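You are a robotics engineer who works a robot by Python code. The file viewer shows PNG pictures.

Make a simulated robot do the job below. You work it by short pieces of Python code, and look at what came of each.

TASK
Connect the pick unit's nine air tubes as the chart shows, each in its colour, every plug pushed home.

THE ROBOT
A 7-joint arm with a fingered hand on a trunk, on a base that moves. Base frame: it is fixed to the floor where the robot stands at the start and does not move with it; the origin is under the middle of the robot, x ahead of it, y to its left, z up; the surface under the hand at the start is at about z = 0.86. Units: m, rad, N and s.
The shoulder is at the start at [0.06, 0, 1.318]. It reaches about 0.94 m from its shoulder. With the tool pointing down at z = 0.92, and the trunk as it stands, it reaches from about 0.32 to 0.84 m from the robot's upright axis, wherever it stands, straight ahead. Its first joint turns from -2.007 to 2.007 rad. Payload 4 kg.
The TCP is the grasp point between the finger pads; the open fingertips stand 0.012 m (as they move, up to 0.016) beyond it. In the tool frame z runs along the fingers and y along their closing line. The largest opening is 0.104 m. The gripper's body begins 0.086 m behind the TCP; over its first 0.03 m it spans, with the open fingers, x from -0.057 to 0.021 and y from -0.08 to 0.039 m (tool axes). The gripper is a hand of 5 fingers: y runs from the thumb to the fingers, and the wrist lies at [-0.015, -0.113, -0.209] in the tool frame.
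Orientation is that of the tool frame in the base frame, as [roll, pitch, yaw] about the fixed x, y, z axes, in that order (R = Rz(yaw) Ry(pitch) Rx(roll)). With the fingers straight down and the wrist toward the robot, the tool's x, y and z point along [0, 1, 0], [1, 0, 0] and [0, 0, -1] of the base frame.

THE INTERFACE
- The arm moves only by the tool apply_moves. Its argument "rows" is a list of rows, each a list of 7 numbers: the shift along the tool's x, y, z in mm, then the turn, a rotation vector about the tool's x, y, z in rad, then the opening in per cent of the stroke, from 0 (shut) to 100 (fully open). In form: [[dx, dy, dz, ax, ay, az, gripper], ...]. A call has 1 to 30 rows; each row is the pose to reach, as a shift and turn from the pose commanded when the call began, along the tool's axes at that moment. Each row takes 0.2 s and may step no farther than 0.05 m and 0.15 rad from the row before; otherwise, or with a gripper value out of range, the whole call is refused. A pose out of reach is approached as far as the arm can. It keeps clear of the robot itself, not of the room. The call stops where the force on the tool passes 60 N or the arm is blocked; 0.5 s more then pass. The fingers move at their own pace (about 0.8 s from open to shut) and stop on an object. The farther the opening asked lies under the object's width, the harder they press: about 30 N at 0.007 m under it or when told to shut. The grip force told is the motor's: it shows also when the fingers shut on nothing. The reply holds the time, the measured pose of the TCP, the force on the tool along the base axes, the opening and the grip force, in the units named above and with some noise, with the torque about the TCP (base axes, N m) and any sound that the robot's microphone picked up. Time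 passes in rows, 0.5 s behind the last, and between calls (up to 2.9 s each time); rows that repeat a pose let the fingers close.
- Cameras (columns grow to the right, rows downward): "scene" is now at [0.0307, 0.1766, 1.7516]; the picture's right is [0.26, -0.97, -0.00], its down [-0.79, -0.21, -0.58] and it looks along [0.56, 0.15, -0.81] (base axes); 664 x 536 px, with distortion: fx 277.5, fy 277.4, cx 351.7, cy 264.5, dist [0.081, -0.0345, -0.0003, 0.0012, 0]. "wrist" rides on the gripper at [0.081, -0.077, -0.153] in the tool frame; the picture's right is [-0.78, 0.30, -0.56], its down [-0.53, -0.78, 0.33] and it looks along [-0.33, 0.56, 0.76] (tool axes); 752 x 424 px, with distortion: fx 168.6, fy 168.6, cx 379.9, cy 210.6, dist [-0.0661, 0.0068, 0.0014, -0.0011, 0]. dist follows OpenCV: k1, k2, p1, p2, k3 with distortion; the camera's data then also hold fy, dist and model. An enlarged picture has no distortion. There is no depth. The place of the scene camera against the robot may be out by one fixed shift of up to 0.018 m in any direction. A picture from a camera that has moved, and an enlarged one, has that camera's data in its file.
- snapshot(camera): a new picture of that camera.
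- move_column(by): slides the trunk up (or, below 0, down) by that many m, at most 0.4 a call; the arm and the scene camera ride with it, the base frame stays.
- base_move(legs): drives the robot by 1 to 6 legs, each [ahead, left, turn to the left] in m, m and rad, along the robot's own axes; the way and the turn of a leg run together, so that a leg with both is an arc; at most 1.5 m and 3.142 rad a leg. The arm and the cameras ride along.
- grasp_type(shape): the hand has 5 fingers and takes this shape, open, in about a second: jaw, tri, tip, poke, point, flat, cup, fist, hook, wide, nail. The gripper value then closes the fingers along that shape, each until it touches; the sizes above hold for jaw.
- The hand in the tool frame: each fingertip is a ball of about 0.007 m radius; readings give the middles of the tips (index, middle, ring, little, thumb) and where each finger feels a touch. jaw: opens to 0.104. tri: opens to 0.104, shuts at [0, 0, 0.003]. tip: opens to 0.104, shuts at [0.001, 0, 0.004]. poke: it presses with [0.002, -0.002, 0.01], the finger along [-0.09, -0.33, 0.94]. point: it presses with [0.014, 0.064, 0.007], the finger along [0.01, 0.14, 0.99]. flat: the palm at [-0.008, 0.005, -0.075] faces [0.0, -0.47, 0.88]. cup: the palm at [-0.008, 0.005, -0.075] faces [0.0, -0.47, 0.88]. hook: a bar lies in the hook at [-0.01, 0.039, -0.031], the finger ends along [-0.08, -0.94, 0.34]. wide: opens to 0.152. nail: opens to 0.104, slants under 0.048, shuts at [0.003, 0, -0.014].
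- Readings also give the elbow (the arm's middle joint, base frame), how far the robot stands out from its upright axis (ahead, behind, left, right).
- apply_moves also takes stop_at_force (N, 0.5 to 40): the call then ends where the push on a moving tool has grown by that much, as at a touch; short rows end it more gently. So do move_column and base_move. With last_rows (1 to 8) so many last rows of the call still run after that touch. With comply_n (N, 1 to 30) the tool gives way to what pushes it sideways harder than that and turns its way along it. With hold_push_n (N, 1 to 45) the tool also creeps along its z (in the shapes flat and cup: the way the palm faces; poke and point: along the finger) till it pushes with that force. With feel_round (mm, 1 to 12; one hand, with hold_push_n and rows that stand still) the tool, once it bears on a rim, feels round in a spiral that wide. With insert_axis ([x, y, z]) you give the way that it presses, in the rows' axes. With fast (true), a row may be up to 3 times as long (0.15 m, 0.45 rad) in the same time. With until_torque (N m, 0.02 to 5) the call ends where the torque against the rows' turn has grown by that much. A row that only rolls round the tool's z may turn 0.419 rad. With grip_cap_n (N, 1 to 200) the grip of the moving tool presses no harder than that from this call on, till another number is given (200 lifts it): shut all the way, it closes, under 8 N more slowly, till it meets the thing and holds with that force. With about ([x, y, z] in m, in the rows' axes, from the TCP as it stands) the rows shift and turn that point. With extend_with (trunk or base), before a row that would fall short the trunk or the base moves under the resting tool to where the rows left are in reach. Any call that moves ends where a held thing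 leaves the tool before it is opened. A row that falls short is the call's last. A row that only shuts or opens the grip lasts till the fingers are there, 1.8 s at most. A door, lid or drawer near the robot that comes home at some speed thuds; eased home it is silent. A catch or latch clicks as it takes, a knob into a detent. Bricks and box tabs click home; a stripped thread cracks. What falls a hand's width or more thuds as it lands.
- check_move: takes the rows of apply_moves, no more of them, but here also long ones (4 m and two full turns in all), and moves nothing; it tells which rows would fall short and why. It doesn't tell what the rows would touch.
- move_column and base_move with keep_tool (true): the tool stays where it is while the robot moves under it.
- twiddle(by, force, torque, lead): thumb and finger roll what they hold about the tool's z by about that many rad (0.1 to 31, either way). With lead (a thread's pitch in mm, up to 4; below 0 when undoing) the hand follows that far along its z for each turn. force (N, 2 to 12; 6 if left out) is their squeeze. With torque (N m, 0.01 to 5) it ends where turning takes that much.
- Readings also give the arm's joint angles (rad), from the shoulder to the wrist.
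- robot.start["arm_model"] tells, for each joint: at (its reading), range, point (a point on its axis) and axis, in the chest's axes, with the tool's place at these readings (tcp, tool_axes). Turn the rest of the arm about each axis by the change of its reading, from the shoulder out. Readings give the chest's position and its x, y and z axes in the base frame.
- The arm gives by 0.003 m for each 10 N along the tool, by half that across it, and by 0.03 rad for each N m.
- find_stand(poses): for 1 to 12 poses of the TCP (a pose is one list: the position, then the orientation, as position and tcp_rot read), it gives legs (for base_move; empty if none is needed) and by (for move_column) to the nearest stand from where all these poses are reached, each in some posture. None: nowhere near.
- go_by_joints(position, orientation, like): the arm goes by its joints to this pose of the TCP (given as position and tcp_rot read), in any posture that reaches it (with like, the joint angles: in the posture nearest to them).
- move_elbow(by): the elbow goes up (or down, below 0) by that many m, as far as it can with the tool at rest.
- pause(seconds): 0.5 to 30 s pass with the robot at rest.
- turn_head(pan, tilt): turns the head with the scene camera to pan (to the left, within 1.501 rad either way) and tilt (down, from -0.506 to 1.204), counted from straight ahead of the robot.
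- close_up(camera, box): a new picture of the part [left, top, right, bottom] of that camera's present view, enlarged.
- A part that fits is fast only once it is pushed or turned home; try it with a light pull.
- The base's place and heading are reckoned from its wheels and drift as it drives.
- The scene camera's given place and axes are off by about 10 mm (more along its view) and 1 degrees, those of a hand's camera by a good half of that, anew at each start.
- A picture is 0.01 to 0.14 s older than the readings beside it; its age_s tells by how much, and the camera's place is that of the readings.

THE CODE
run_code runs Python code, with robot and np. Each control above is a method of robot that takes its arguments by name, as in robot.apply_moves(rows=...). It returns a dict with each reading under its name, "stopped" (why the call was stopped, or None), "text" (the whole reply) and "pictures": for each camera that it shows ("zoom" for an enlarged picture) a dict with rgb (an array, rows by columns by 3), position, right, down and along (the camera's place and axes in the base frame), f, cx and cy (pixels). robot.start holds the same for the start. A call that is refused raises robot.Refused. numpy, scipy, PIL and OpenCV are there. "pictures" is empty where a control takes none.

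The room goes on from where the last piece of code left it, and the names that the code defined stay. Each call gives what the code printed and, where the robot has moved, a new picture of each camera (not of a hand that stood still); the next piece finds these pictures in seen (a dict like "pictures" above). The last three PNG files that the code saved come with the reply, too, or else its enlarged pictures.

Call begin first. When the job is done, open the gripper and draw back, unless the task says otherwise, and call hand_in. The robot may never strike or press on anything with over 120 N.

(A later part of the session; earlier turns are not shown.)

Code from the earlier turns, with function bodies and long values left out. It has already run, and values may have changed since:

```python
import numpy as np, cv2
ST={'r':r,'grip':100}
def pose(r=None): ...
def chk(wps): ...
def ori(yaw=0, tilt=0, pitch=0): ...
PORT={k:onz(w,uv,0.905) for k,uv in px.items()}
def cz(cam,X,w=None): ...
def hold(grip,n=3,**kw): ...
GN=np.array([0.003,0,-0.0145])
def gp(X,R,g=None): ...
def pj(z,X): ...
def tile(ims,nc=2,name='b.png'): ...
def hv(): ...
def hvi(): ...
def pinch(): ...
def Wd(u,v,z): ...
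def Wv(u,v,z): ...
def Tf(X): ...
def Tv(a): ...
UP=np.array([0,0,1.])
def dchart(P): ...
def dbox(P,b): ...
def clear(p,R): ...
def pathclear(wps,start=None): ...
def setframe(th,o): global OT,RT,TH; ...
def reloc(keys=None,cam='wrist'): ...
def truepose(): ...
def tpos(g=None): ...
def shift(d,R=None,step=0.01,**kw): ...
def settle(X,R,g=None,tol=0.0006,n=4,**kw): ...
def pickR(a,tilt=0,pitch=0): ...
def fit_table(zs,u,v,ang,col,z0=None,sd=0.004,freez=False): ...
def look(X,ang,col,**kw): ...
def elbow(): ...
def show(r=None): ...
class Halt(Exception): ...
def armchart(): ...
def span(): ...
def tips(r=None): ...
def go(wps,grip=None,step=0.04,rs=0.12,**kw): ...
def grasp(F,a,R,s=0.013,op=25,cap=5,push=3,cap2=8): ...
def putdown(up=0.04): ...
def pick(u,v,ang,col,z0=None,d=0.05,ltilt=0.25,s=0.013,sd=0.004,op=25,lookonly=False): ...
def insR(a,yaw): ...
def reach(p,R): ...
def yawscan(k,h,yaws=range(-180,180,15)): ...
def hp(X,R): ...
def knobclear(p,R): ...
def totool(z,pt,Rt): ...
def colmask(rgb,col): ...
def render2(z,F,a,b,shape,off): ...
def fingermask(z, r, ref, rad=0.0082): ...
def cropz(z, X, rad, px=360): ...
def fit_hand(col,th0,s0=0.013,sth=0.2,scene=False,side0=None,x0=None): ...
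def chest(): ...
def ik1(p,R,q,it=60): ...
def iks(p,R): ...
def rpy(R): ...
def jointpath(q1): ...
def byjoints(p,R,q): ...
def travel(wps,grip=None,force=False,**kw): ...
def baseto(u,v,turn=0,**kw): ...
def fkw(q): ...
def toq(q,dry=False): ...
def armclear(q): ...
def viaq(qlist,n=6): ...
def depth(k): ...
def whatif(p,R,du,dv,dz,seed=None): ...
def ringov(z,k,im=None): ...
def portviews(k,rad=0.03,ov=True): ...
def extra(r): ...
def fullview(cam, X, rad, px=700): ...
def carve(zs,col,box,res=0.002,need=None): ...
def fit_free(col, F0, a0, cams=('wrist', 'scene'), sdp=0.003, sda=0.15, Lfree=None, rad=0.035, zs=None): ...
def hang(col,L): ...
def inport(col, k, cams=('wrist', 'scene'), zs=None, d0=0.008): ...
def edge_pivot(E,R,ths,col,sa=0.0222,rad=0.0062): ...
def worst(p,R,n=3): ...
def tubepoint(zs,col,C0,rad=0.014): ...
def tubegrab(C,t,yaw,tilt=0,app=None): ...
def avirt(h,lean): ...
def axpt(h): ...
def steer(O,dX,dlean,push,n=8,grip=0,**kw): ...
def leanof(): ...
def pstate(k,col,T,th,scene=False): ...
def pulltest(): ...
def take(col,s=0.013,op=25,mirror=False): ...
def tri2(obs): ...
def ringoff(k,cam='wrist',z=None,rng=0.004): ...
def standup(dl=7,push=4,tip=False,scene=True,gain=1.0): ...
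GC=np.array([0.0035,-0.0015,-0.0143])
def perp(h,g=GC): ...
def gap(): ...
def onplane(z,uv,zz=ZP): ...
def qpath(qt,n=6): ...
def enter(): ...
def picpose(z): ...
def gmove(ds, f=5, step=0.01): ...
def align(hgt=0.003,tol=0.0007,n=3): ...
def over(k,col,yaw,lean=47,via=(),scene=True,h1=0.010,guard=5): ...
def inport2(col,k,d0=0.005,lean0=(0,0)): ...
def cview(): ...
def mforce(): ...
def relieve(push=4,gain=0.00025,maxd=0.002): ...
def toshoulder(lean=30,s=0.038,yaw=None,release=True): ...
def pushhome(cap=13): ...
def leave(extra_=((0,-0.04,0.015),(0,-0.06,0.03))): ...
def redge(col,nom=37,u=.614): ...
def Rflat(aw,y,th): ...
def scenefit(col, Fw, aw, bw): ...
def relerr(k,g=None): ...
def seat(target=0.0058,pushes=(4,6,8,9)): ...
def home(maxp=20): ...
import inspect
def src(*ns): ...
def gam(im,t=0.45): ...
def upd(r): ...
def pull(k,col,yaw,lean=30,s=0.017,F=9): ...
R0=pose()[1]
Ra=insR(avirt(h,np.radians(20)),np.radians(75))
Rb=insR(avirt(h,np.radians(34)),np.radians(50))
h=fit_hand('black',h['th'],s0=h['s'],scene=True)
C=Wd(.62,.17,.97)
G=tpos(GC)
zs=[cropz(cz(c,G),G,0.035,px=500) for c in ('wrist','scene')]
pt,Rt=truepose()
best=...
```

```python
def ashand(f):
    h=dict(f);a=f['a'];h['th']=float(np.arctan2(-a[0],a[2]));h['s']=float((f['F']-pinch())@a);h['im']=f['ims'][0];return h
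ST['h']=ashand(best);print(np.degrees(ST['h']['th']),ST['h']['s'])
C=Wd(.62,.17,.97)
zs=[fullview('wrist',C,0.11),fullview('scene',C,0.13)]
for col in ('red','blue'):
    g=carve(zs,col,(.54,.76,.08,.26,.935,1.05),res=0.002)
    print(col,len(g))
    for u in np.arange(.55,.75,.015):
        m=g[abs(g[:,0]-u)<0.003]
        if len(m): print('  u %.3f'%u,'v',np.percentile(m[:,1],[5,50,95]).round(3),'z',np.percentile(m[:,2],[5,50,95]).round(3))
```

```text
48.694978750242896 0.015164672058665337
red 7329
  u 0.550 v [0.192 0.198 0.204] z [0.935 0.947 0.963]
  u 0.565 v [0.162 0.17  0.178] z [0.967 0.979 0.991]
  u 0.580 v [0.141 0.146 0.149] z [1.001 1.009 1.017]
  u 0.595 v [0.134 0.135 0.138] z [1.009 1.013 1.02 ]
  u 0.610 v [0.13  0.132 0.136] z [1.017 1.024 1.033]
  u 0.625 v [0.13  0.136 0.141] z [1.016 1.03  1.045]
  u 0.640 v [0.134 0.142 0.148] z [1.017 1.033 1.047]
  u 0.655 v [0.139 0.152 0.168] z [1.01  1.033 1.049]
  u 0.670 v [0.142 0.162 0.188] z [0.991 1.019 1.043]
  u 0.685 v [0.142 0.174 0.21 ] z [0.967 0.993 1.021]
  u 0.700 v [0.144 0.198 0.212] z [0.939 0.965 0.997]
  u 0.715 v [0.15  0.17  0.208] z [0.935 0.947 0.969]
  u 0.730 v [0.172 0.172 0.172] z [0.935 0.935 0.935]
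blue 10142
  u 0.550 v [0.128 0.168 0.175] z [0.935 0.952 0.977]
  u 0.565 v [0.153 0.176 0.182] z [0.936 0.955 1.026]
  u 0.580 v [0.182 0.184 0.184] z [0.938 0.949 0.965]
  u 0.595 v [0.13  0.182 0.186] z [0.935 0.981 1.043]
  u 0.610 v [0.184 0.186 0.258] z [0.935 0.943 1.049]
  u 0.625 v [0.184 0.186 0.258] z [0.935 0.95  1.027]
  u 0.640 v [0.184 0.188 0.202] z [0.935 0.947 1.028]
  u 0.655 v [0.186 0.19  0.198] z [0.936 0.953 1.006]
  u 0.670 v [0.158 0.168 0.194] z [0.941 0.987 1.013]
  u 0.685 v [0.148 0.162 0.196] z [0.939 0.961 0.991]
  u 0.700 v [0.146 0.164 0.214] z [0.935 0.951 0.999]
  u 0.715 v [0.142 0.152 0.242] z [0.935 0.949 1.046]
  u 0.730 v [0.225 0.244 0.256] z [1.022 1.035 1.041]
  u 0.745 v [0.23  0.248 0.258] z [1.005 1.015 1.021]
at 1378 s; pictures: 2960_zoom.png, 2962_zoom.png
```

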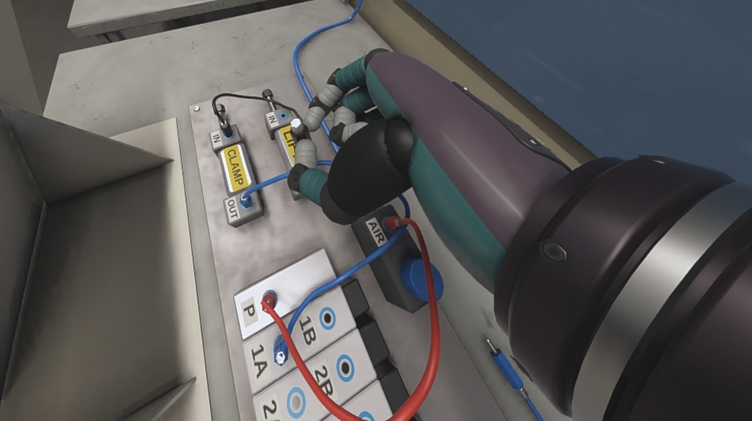

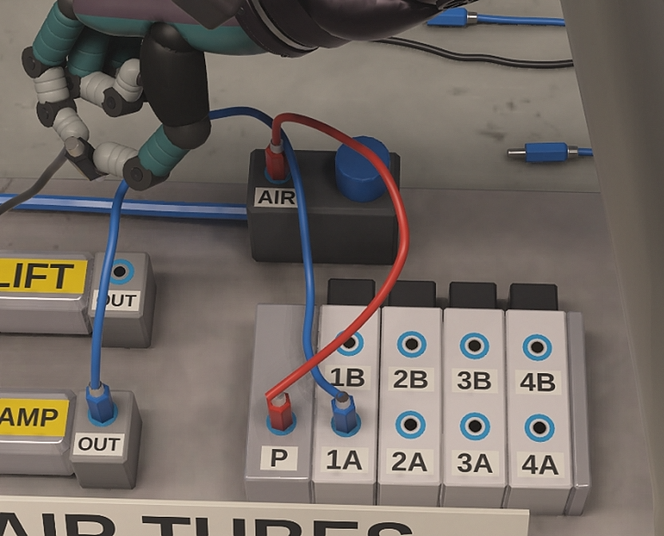

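```python
h=ST['h'];R=insR(avirt(h,np.radians(45)),np.radians(32))
travel([hp(Wd(.612,.22,1.068),R),hp(Wd(.603,.12,1.062),R),hp(Wd(.598,.095,1.03),R),hp(Wd(.598,.095,.975),R)],step=0.01,stop_at_force=3.5);tips();show()
def refit(col,sdp=0.002,sda=0.2):
    pt,Rt=truepose();h=ST['h'];f=fit_free(col,pt+Rt@h['F'],Rt@h['a'],sdp=sdp,sda=sda);h=ashand(f);ST['h']=h
    print(' theta %.0f side %.0f'%(np.degrees(h['th']),np.degrees(np.arcsin(h['a'][1]))),'perp,s,y',(np.array(perp(h))*1000).round(1));return h
h=refit('black');tile(h['ims']+[hvi()],3)
```

```text
!! 1385.8 heard: thud
STOPPED stopped in row 2: the held thing left the tool; the commanded pose is now the measured one
Traceback (most recent call last):
  File "code229", line 2, in <module>
    travel([hp(Wd(.612,.22,1.068),R),hp(Wd(.603,.12,1.062),R),hp(Wd(.598,.095,1.03),R),hp(Wd(.598,.095,.975),R)],step=0.01,stop_at_force=3.5);tips();show()
    ~~~~~~^^^^^^^^^^^^^^^^^^^^^^^^^^^^^^^^^^^^^^^^^^^^^^^^^^^^^^^^^^^^^^^^^^^^^^^^^^^^^^^^^^^^^^^^^^^^^^^^^^^^^^^^^^^^^^^^^^^^^^^^^^^^^^^^^^^
Halt: stopped in row 2: the held thing left the tool; the commanded pose is now the measured one
at 1386 s; pictures: scene, wrist
```

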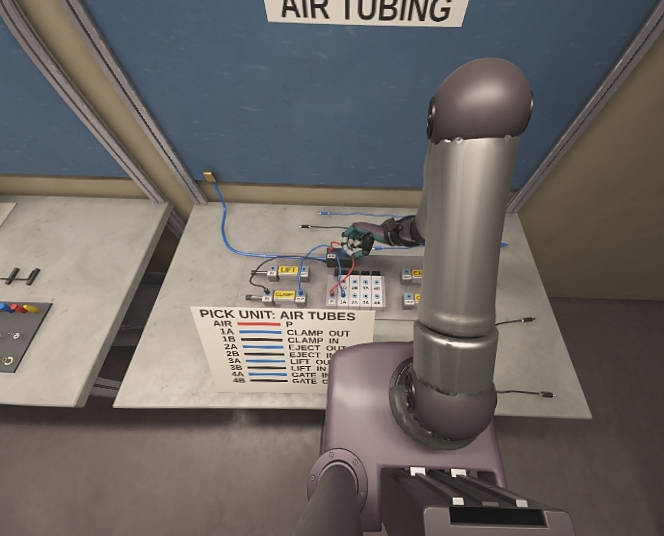

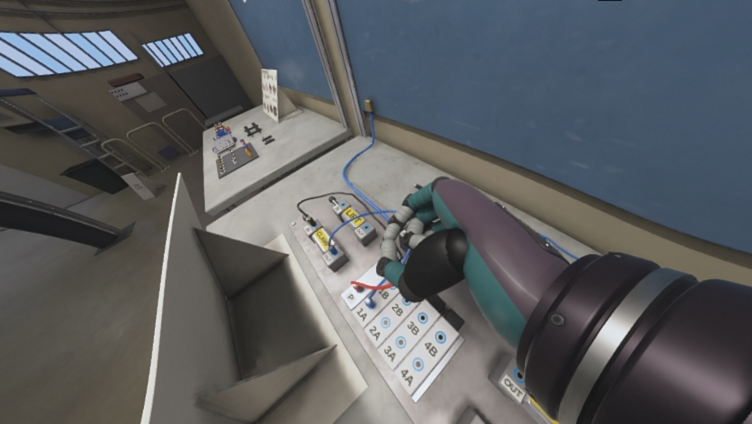

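```python
MISHAP=['1386 s: black plug (CI tube) pulled out of fingers ~15 cm above the unit, fell with a thud']
gmove([(0.0,-0.06,0.04)],f=4)
C=Wd(.64,.30,.92)
zs=[fullview('wrist',C,0.14),fullview('scene',C,0.16)];tile([gam(z['rgb']) for z in zs],2);show()
```

```text
G [0.6107 0.0891 1.1306] F [-0.1, -0.9, 0.5] elbow [ 0.466 -0.011  1.572] arm-chart 0.212 q [0.045, 0.696, -0.264, 2.037, -1.754, -1.171, 1.506]
at 1389 s; pictures: scene, wrist, b.png
```

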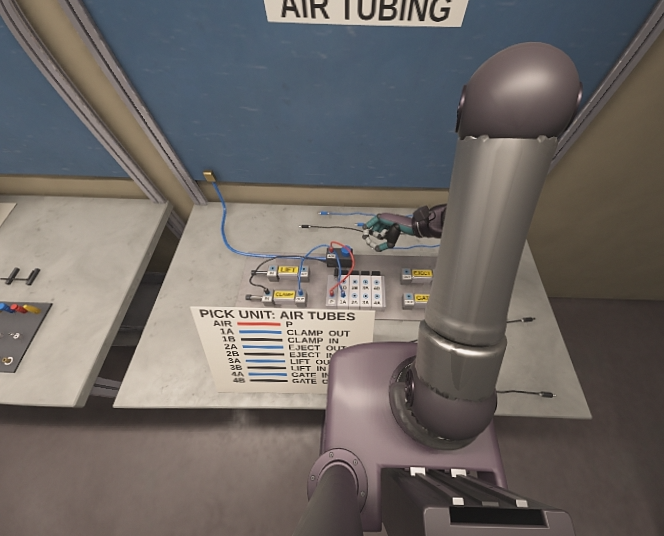

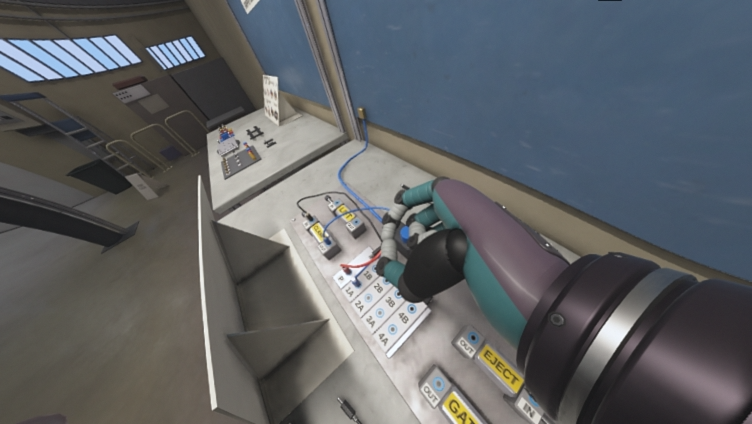

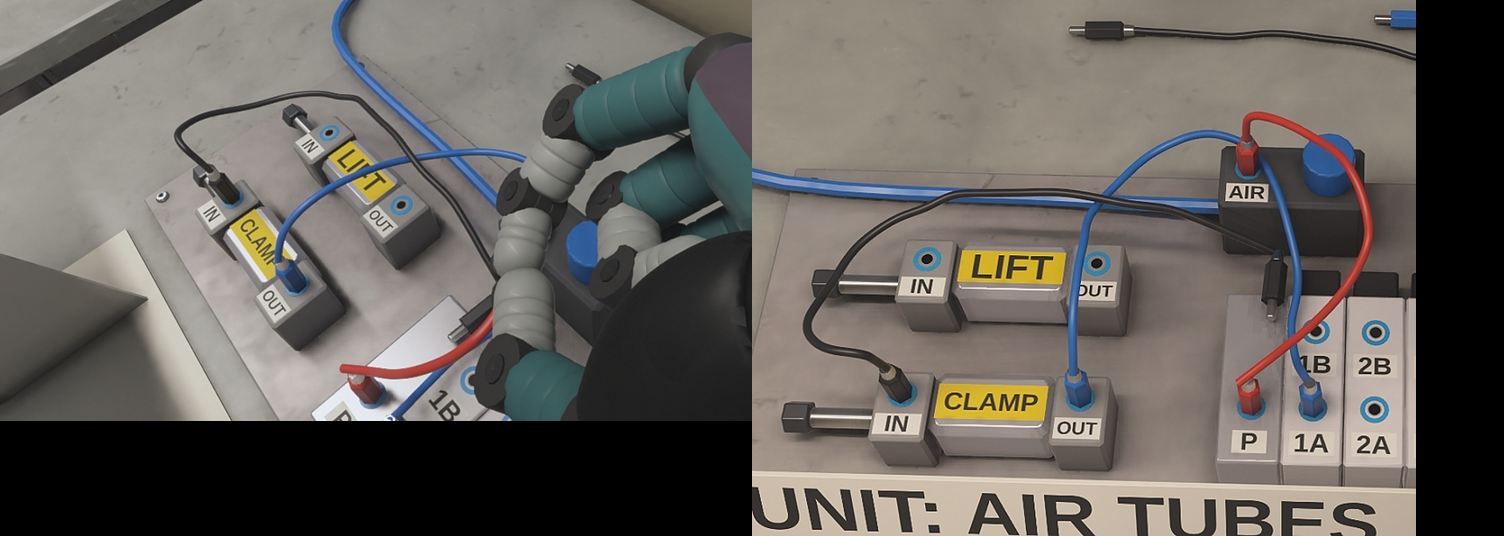

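```python
hold(30,3)
R=ori(np.radians(40),np.radians(25))
travel([gp(Wd(.70,.21,1.10),R)],step=0.015,stop_at_force=4)
C=Wd(.625,.195,.93)
zs=[cropz(cz(c,C),C,0.045,px=500) for c in ('wrist','scene')]
tile([gam(z['rgb'],0.5) for z in zs],2);show()
```

```text
G [0.6986 0.2103 1.1013] F [-0.5, 0.6, 0.0] elbow [0.474 0.067 1.557] arm-chart 0.220 q [-0.284, 0.763, -0.183, 1.791, -1.682, -0.77, 1.555]
at 1398 s; pictures: scene, wrist, b.png
```

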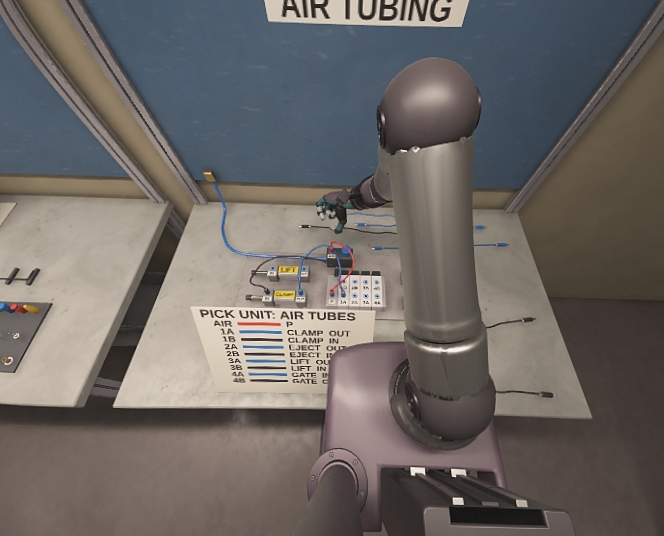

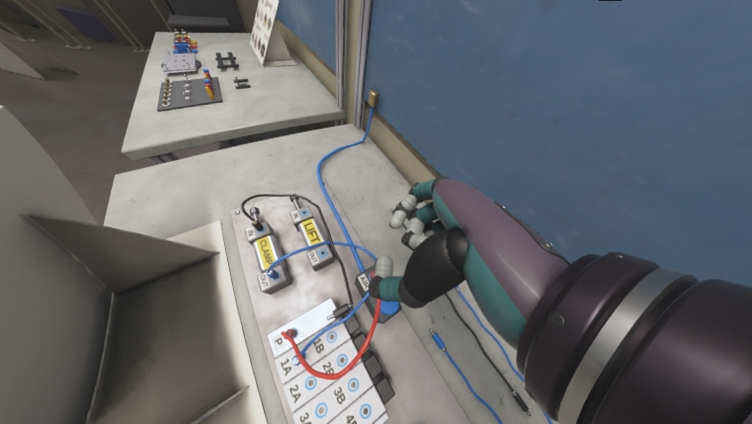

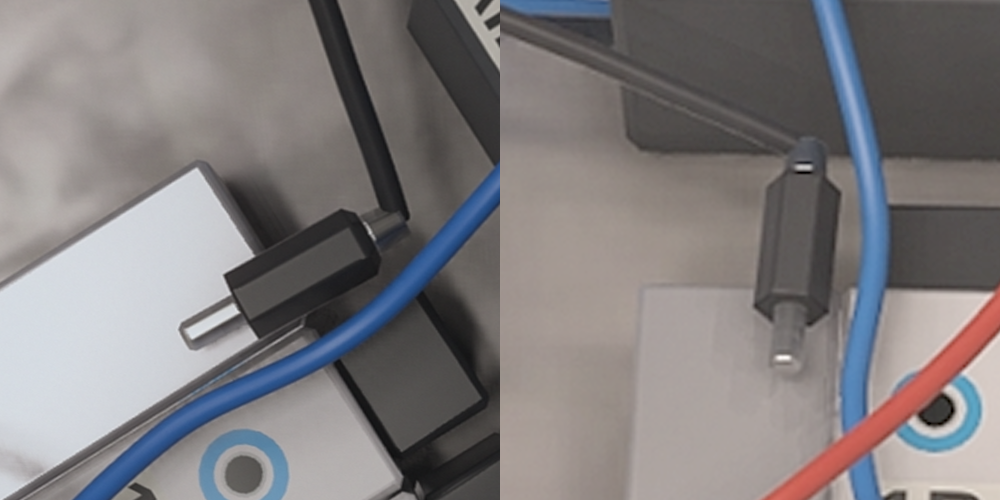

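```python
tp=tri2([(zs[0],(187,335)),(zs[1],(285,360))]);ce=tri2([(zs[0],(405,222)),(zs[1],(307,145))]);print(Tf(tp),Tf(ce),np.linalg.norm(tp-ce))
a0=(tp-ce)/np.linalg.norm(tp-ce)
f=fit_free('black',tp-0.012*a0,a0,sdp=0.002,sda=0.1);print(Tf(f['Fw']),Tv(f['aw']),Tv(f['bw']));tile(f['ims'])
FP=f
```

```text
[0.6067 0.1882 0.9227] [0.6518 0.1855 0.9213] 0.04511428874106207
free fit: tip [0.6059 0.1881 0.9217] axis [-1.    0.04  0.01] Lfree 189.0 score 993 spread 0.1
[0.6179 0.1876 0.9215] [-0.9989  0.0443  0.0123] [ 0.0104  0.4799 -0.8773]
at 1398 s; pictures: b.png
```

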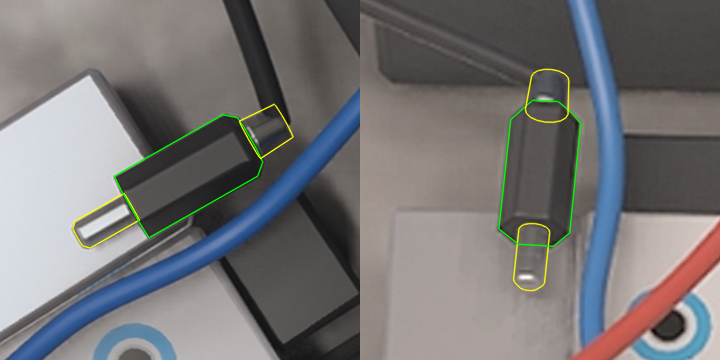

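```python
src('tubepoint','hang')
C=Wd(.66,.33,.93)
zs=[cropz(cz(c,C),C,0.15,px=700) if False else fullview(c,C,0.15) for c in ('wrist','scene')]
tile([gam(z['rgb'],0.5) for z in zs],2);print([z['rgb'].shape for z in zs])
```

```text
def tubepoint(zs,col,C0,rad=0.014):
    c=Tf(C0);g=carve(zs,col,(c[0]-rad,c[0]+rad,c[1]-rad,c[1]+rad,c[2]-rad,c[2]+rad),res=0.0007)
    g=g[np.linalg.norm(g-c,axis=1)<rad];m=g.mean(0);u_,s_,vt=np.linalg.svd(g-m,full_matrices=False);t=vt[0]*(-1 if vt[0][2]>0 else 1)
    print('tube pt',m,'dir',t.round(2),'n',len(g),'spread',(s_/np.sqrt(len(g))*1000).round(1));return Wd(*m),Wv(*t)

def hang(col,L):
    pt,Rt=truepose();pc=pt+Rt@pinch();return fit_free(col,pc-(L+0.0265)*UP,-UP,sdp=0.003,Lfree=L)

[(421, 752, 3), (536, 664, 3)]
at 1398 s; pictures: b.png
```

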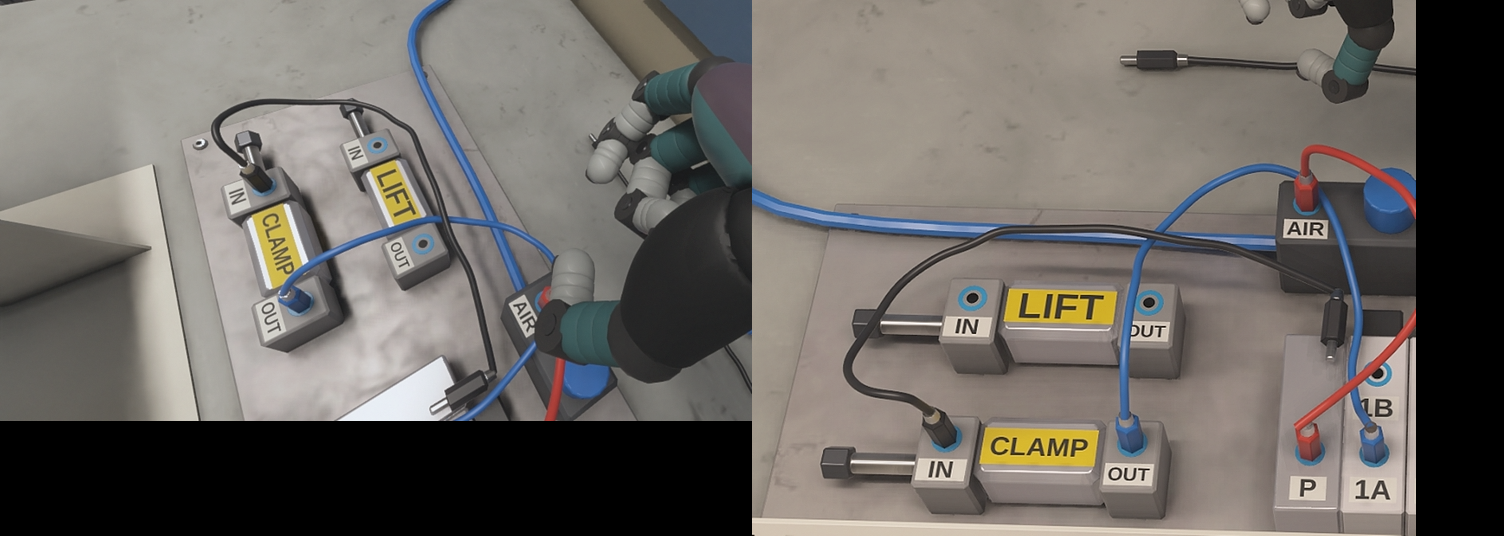

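```python
def dens(P,n=200):
    P=np.array(P,float);t=np.r_[0,np.cumsum(np.linalg.norm(np.diff(P,axis=0),axis=1))];s=np.linspace(0,t[-1],n)
    from scipy.interpolate import CubicSpline
    return CubicSpline(t,P)(s)
def rays(z,P):
    Rc=np.array([z['right'],z['down'],z['along']]);d=np.c_[(P[:,0]-z['cx'])/z['f'],(P[:,1]-z['cy'])/z['f'],np.ones(len(P))]@Rc
    return d/np.linalg.norm(d,axis=1)[:,None]
def curve3(zs,P0,P1,n=25):
    A=dens(P0,n);B=dens(P1,400);da=rays(zs[0],A);db=rays(zs[1],B);o0=np.array(zs[0]['position']);o1=np.array(zs[1]['position'])
    N=np.cross(da[:,None],db[None]);N/=np.linalg.norm(N,axis=2)[...,None];D=np.abs(N@(o1-o0))
    C=D**2+(0.004*(np.arange(400)[None]/399-np.arange(n)[:,None]/(n-1)))**2
    acc=C[0].copy();bk=[]
    for i in range(1,n):
        m=np.minimum.accumulate(acc);arg=np.array([np.argmin(acc[:j+1]) for j in range(400)]);bk.append(arg);acc=C[i]+m
    j=int(np.argmin(acc));js=[j]
    for arg in bk[::-1]: j=arg[j];js.append(j)
    js=js[::-1];X=np.array([Tf(tri2([(zs[0],A[i]),(zs[1],B[j])])) for i,j in enumerate(js)])
    return X,np.array([D[i,j] for i,j in enumerate(js)])
P0=[(247,165),(232,152),(215,125),(228,108),(260,101),(310,102),(360,104),(390,115),(412,135),(430,175),(442,220),(462,262),(480,310),(490,350),(493,372)]
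P1=np.array([(930,410),(905,398),(868,390),(848,370),(858,340),(880,310),(910,275),(960,247),(1000,230),(1050,229),(1100,234),(1150,237),(1200,243),(1250,254),(1300,273),(1335,290)])-[752,0]
X,D=curve3(zs,P0,P1);print(np.c_[X,D*1000].round(3));print(np.linalg.norm(np.diff(X,axis=0),axis=1).sum())
```

```text
[[0.556 0.403 0.948 0.665]
 [0.553 0.406 0.966 0.08 ]
 [0.551 0.416 0.976 0.307]
 [0.556 0.432 0.975 0.305]
 [0.568 0.444 0.969 0.167]
 [0.58  0.449 0.958 0.141]
 [0.592 0.453 0.946 0.07 ]
 [0.606 0.452 0.939 0.036]
 [0.622 0.444 0.94  0.046]
 [0.637 0.438 0.938 0.01 ]
 [0.652 0.429 0.936 0.065]
 [0.664 0.414 0.934 0.023]
 [0.669 0.382 0.951 0.109]
 [0.672 0.362 0.951 0.308]
 [0.67  0.342 0.95  0.362]
 [0.666 0.32  0.955 0.121]
 [0.662 0.3   0.96  0.045]
 [0.661 0.283 0.962 0.127]
 [0.661 0.267 0.958 0.168]
 [0.661 0.253 0.953 0.054]
 [0.661 0.239 0.948 0.228]
 [0.659 0.225 0.942 0.275]
 [0.657 0.212 0.935 0.323]
 [0.654 0.199 0.929 0.218]
 [0.65  0.187 0.925 1.137]]
0.43104666698553884
at 1398 s; pictures: none, as the robot has not moved
```

```python
Cc=Wd(.6705,.374,.950)
R=ori(np.radians(8),0);g=GN+[0,-0.002,0]
print(clear(*gp(Cc,R,g)))
travel([gp(Wd(.68,.33,1.10),ori(np.radians(20),np.radians(10)),g),gp(Cc+[0,0,0.09],R,g),gp(Cc+[0,0,0.03],R,g)],grip=25,step=0.015,stop_at_force=4)
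zs=[cropz(cz(c,Cc),Cc,0.04,px=500) for c in ('wrist','scene')]
ims=[]
for z in zs:
    im=gam(z['rgb'],0.5).copy()
    import cv2
    for x in X[10:17]:
        uv=pj(z,Wd(*x)[None])[0];cv2.circle(im,(int(uv[0]),int(uv[1])),3,(255,255,0),-1)
    ims.append(im)
tile(ims,2);show()
```

```text
{'chart': 0.076, 'wall': 0.24, 'table': 0.084, 'unit': 0.028, 'plugs': 0.068}
G [0.6738 0.3744 0.9798] F [-0.2, 0.3, 0.1] elbow [0.357 0.295 1.454] arm-chart 0.078 q [-1.197, 1.126, -0.52, 1.609, -0.777, 0.056, 1.689]
at 1410 s; pictures: scene, wrist, b.png
```

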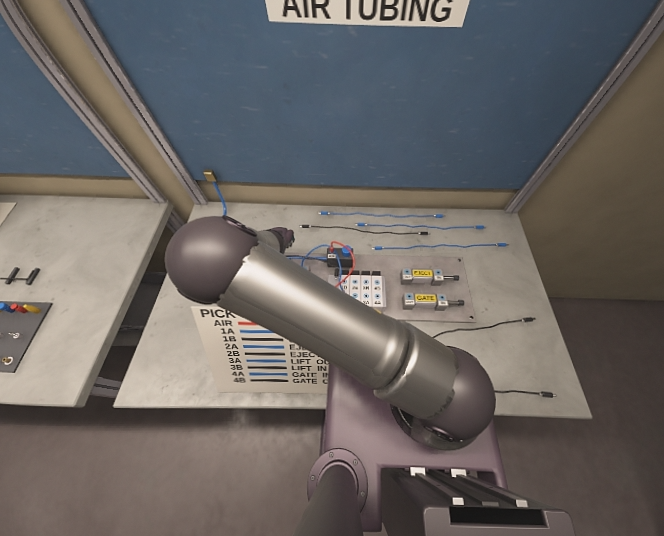

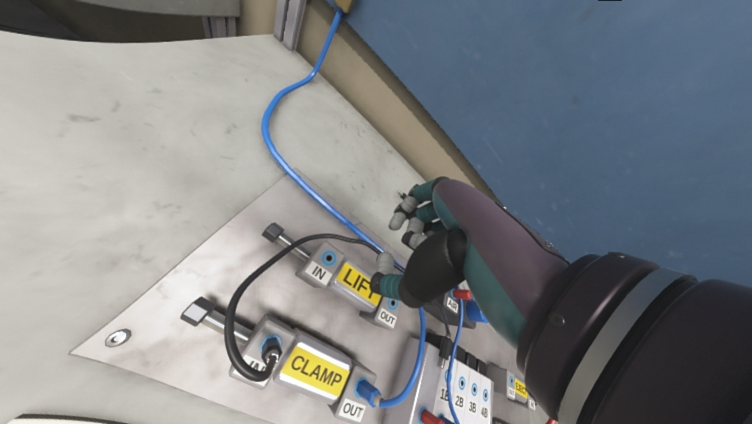

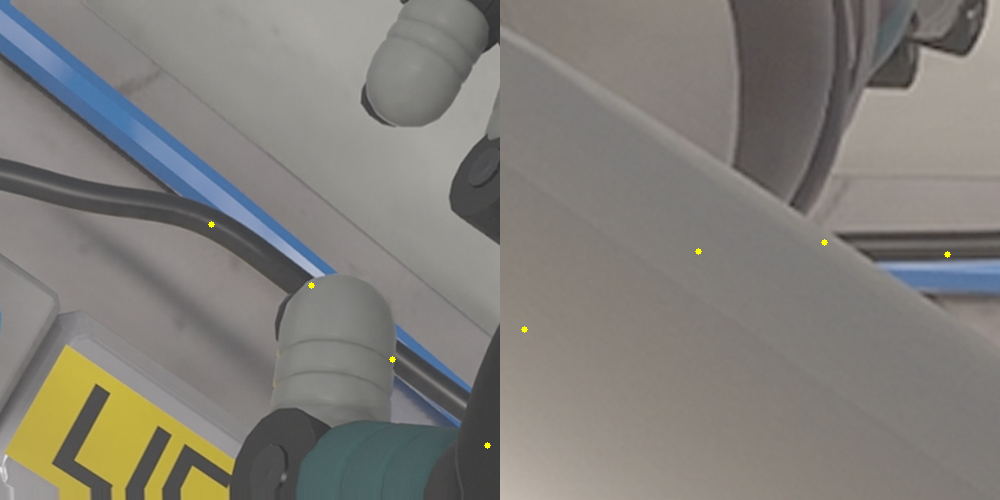

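```python
Cc=Wd(.672,.372,.9505)
settle(Cc+[0,0,0.012],R,g=g,stop_at_force=3,n=1)
settle(Cc-[0,0,0.001],R,g=g,stop_at_force=3,tol=0.0008)
r=hold(0,4,grip_cap_n=10);r=hold(0,2);print('gap',gap());tips();im0=hvi()
gmove([(0,0.0,0.015)],f=3);print('gap',gap());tips();tile([im0,hvi()]);show()
```

```text
gap 13.725887949418789
w 0.0001 gf 9.6 F [0.2, 0.0, -0.1] i [5.0, 3.9, -13.2] t [2.8, -9.5, -15.2] touch None None 
gap 13.725887949418789
w 0.0001 gf 10.2 F [-0.2, 0.2, -0.2] i [5.0, 3.9, -13.2] t [2.8, -9.5, -15.2] touch None None 
G [0.6755 0.371  0.9635] F [-0.2, 0.2, -0.2] elbow [0.355 0.302 1.439] arm-chart 0.069 q [-1.21, 1.175, -0.548, 1.599, -0.747, 0.01, 1.689]
at 1418 s; pictures: scene, wrist, b.png
```

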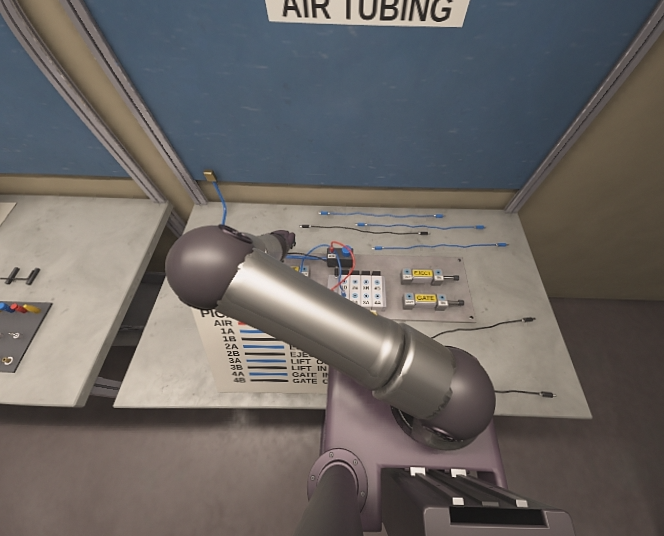

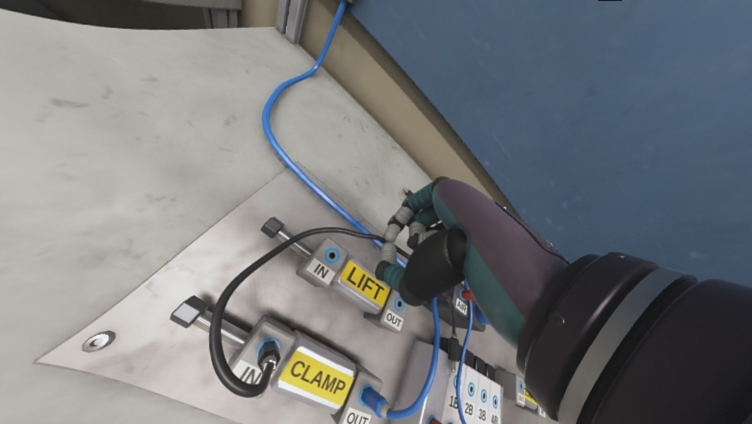

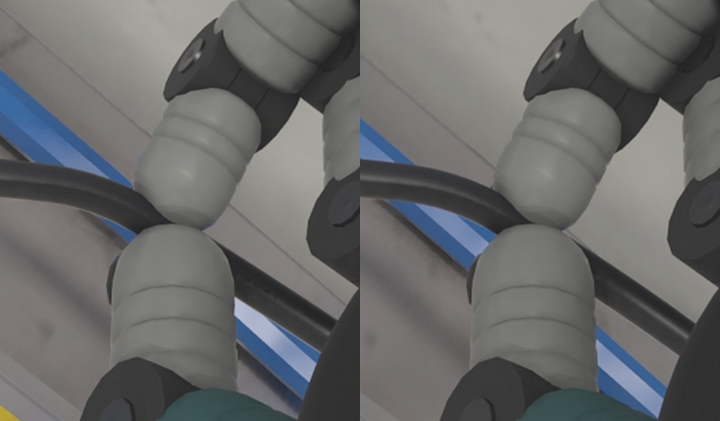

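```python
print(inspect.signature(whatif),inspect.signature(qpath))
travel([gp(Wd(.675,.395,.98),ori(np.radians(12),0),g),gp(Wd(.675,.435,.985),ori(np.radians(18),0),g)],step=0.008,stop_at_force=3);print(gap());show()
C=Wd(.68,.28,.93)
zs=[fullview(c,C,0.12) for c in ('wrist','scene')]
tile([gam(z['rgb'],0.5) for z in zs],2)
```

```text
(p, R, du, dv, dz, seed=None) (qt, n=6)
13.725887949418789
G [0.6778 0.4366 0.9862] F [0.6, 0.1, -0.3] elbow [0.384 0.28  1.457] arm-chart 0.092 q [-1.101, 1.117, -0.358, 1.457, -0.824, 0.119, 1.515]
at 1422 s; pictures: scene, wrist, b.png
```

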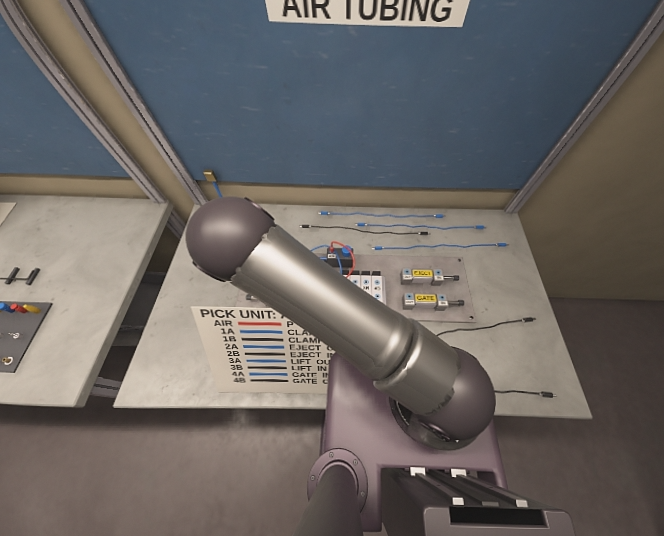

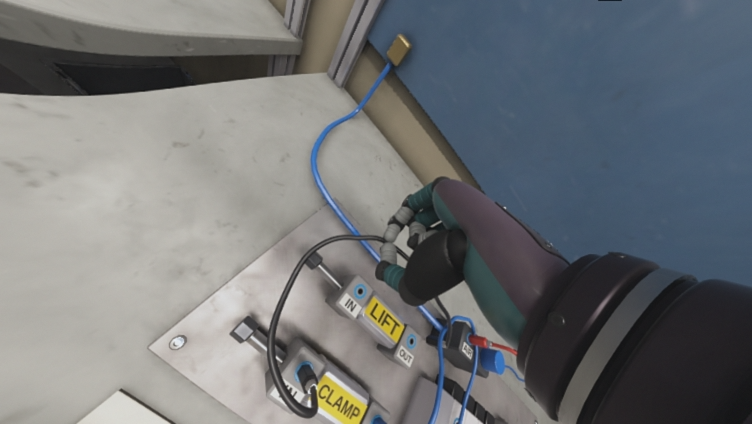

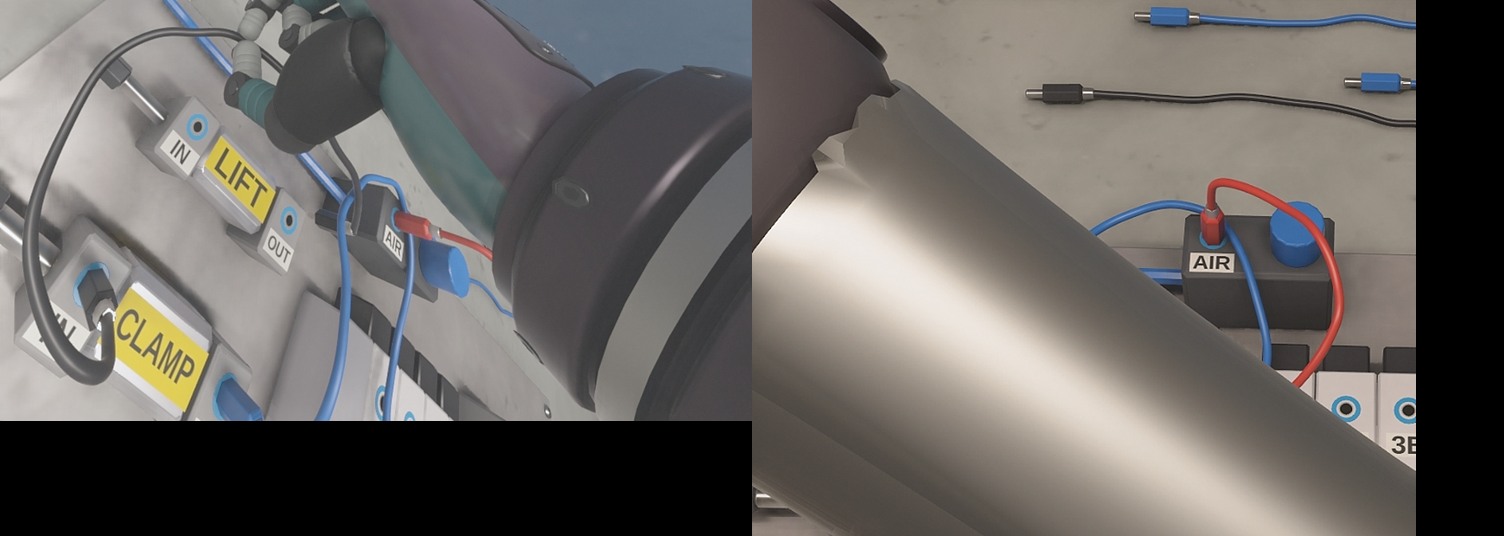

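```python
travel([gp(Wd(.675,.45,1.0),ori(np.radians(30),0),g),gp(Wd(.67,.45,1.005),ori(np.radians(50),0),g),gp(Wd(.66,.45,1.005),ori(np.radians(65),np.radians(5)),g)],step=0.008,stop_at_force=3);print(gap());show()
C=Wd(.76,.36,.93)
zs=[fullview(c,C,0.13) for c in ('wrist','scene')]
tile([gam(z['rgb'],0.5) for z in zs],2)
```

```text
13.725887949418789
G [0.6618 0.4518 1.0046] F [0.5, 0.1, 0.9] elbow [0.573 0.058 1.403] arm-chart 0.163 q [-0.18, 1.279, 0.836, 1.415, -1.236, 0.293, 0.353]
at 1426 s; pictures: scene, wrist, b.png
```

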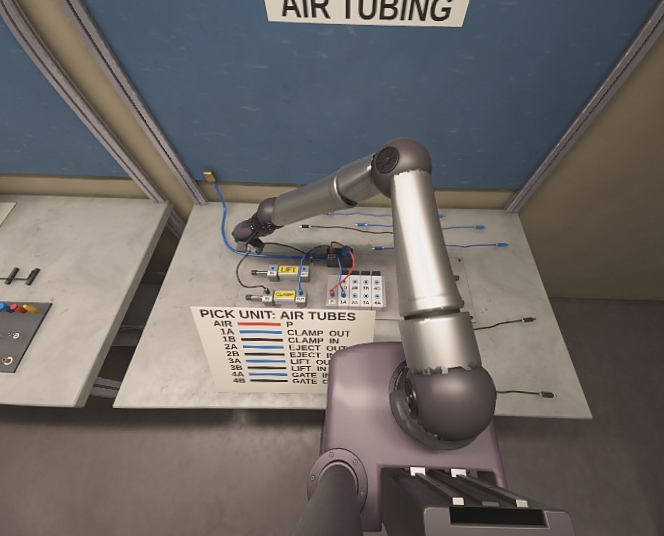

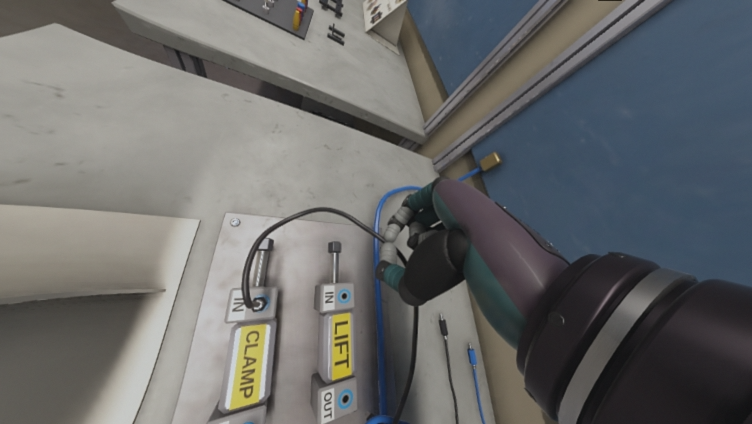

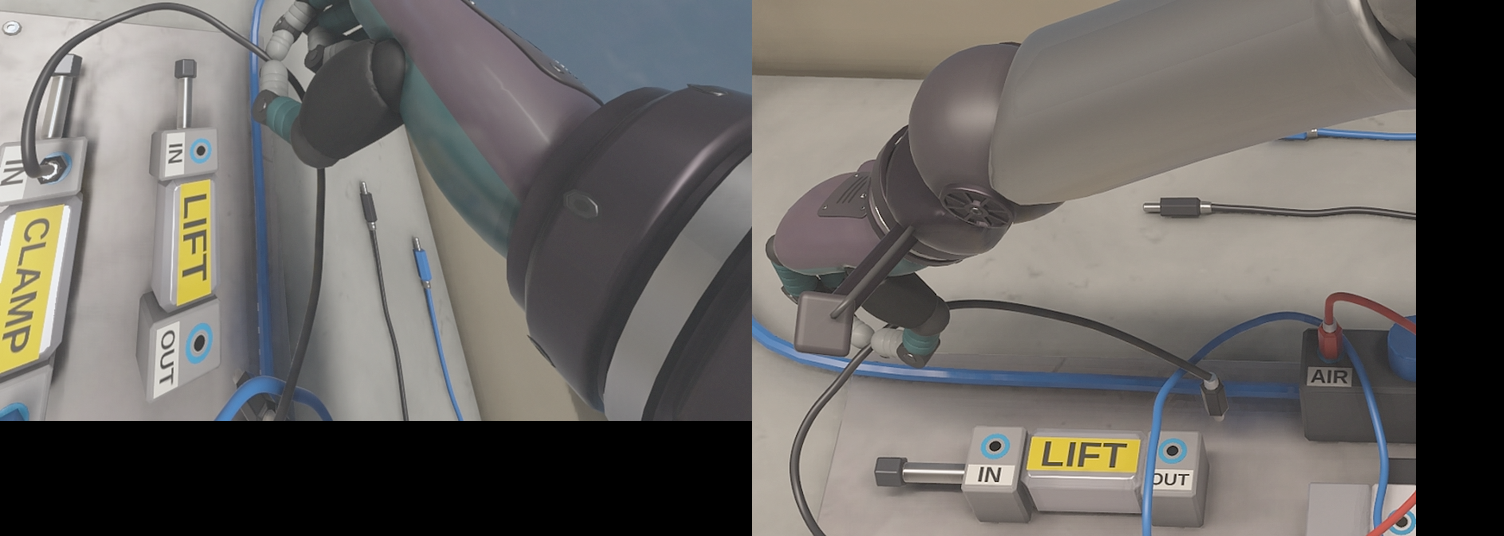

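```python
C=Wd(.68,.28,.94)
zs=[cropz(cz(c,C),C,0.055,px=600) for c in ('wrist','scene')]
tile([gam(z['rgb'],0.5) for z in zs],2)
```

```text
at 1426 s; pictures: b.png
```

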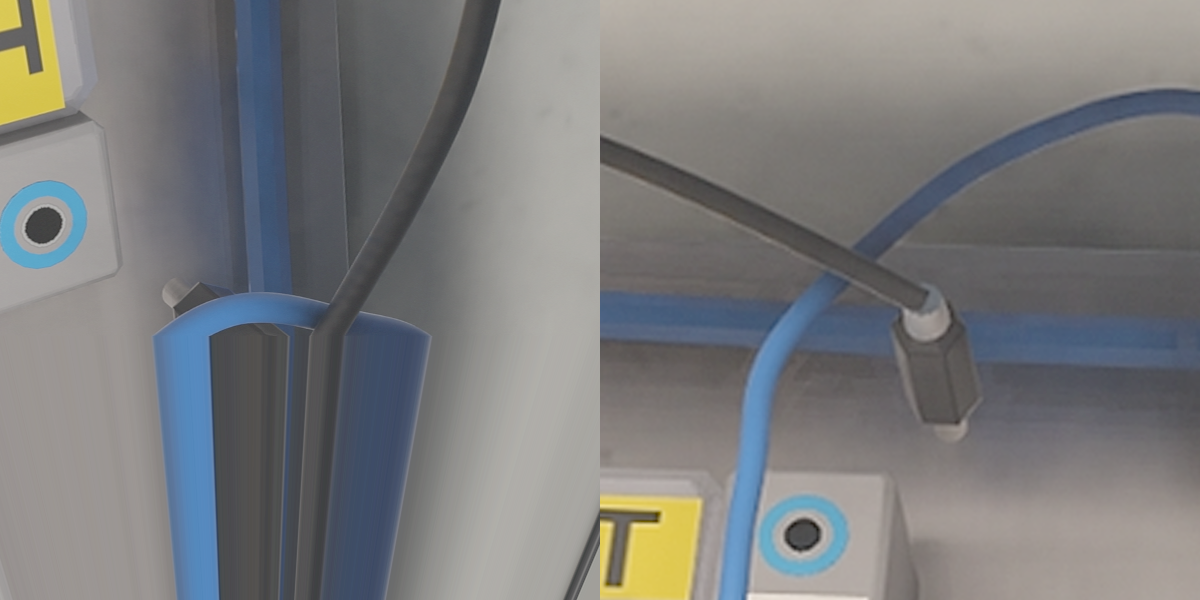

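```python
tp=tri2([(zs[0],(168,293)),(zs[1],(351,430))]);print(Tf(tp))
f=fit_free('black',tp+[0,0,0.012],-UP,sdp=0.002,sda=0.2,cams=('scene',));tile(f['ims'])
for zz in (.93,.95,.97,.99): print(zz,onplane(zs[1],(325,297),zz))
```

```text
[0.6677 0.2726 0.9116]
free fit: tip [0.6688 0.2725 0.9129] axis [-0.   -0.01 -1.  ] Lfree 184.6 score 341 spread 1.1
0.93 [0.6868 0.2771 0.93  ]
0.95 [0.6747 0.2738 0.95  ]
0.97 [0.6627 0.2704 0.97  ]
0.99 [0.6506 0.2671 0.99  ]
at 1426 s; pictures: b.png
```

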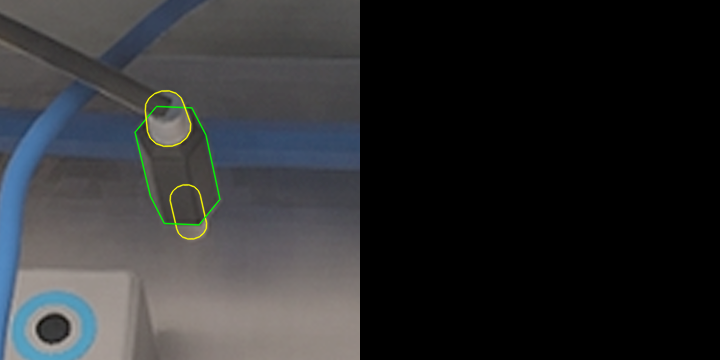

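```python
travel([gp(Wd(.67,.45,1.0),ori(np.radians(40),0),g),gp(Wd(.672,.448,.995),ori(np.radians(25),0),g)],step=0.008,stop_at_force=3);print(gap());show()
hold(25,4);gmove([(0,0,0.03)],f=3)
travel([gp(Wd(.70,.43,1.06),ori(np.radians(55),np.radians(10)),g)],step=0.015,stop_at_force=3);show()
C=Wd(.67,.33,.95)
zs=[fullview(c,C,0.13) for c in ('wrist','scene')]
tile([gam(z['rgb'],0.5) for z in zs],2)
```

```text
13.725887949418789
G [0.6742 0.4493 0.995 ] F [-0.2, 0.2, 0.0] elbow [0.395 0.27  1.465] arm-chart 0.099 q [-1.049, 1.087, -0.29, 1.452, -0.927, 0.087, 1.454] 
G [0.7021 0.4331 1.0593] F [-0.2, 0.5, 0.9] elbow [0.567 0.034 1.432] arm-chart 0.193 q [-0.106, 1.194, 0.873, 1.384, -0.983, 0.361, 0.281]
at 1434 s; pictures: scene, wrist, b.png
```

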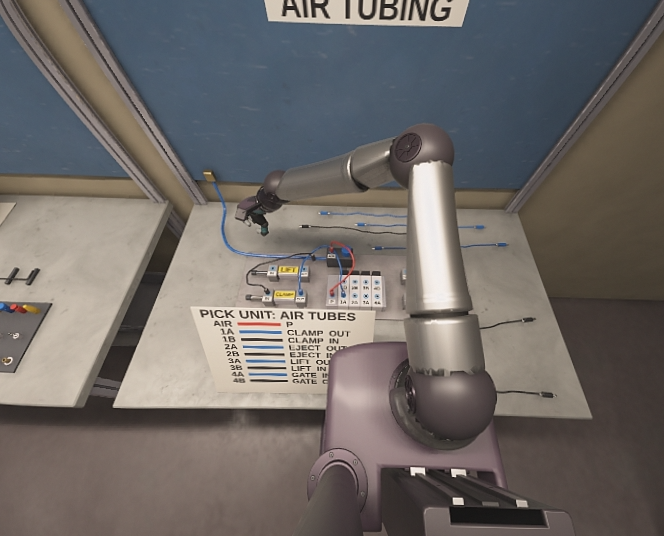

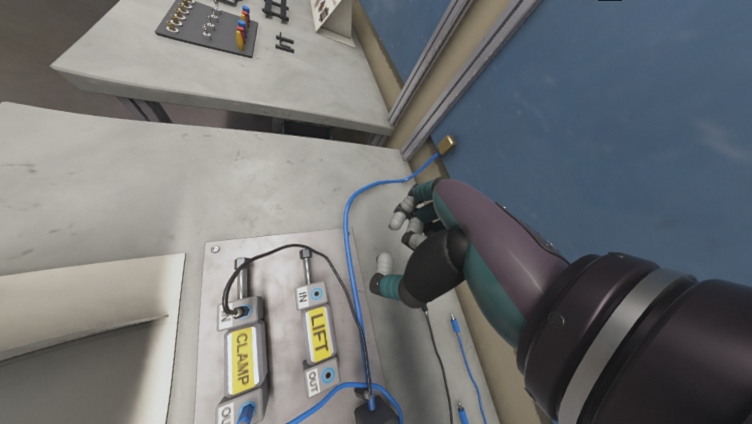

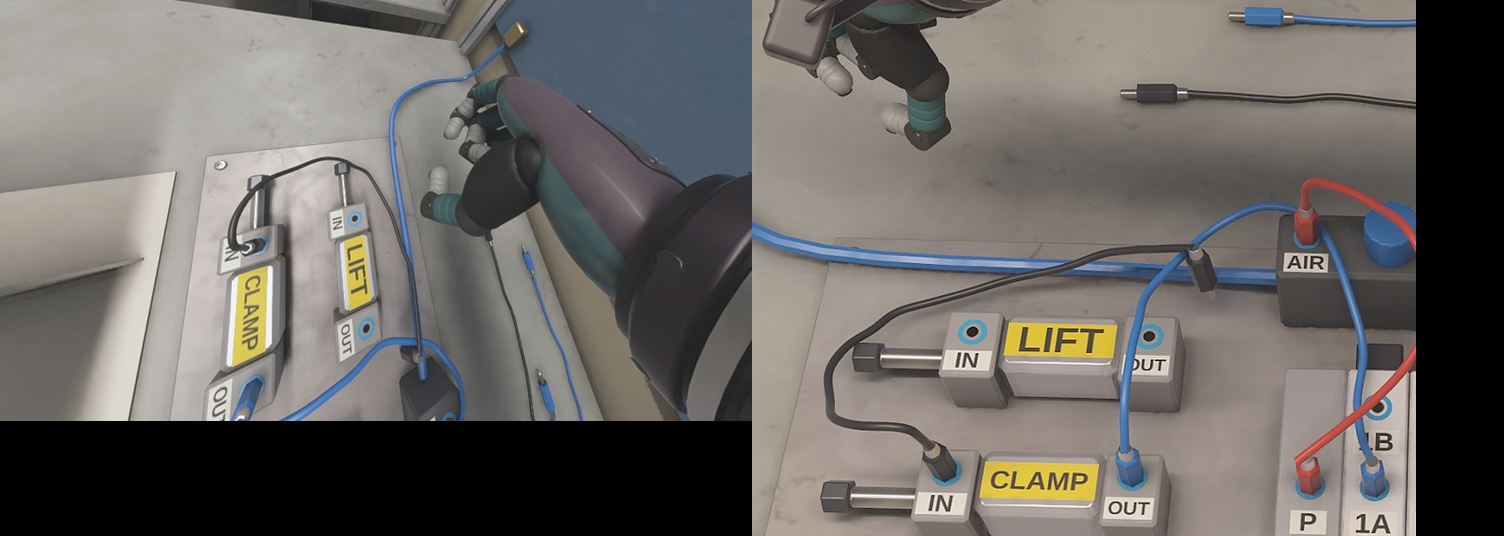

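```python
P0=[(255,243),(238,240),(232,222),(245,200),(275,175),(310,160),(335,158),(365,175),(390,212),(408,260),(417,300),(419,330),(420,352)]
P1=np.array([(928,447),(915,432),(870,426),(835,412),(830,375),(850,342),(900,312),(960,294),(1020,276),(1080,258),(1130,249),(1165,247),(1192,249)])-[752,0]
X,D=curve3(zs,P0,P1);L=np.r_[0,np.cumsum(np.linalg.norm(np.diff(X[::-1],axis=0),axis=1))][::-1];print(np.c_[X,D*1000,L].round(3)[10:])
C=Wd(.68,.31,.95)
z2=[cropz(cz(c,C),C,0.055,px=600) for c in ('wrist','scene')]
tile([gam(z['rgb'],0.5) for z in z2],2)
```

```text
[[0.625 0.479 0.912 0.026 0.253]
 [0.643 0.47  0.909 0.157 0.233]
 [0.66  0.456 0.903 0.18  0.21 ]
 [0.674 0.438 0.895 0.054 0.186]
 [0.685 0.418 0.89  0.072 0.162]
 [0.692 0.397 0.892 0.119 0.14 ]
 [0.695 0.377 0.899 0.274 0.119]
 [0.698 0.359 0.907 0.028 0.099]
 [0.699 0.342 0.913 0.257 0.081]
 [0.699 0.326 0.92  0.077 0.064]
 [0.698 0.312 0.925 0.225 0.049]
 [0.696 0.3   0.931 0.194 0.035]
 [0.692 0.289 0.937 0.15  0.022]
 [0.688 0.281 0.945 0.139 0.01 ]
 [0.684 0.272 0.949 0.517 0.   ]]
at 1434 s; pictures: b.png
```

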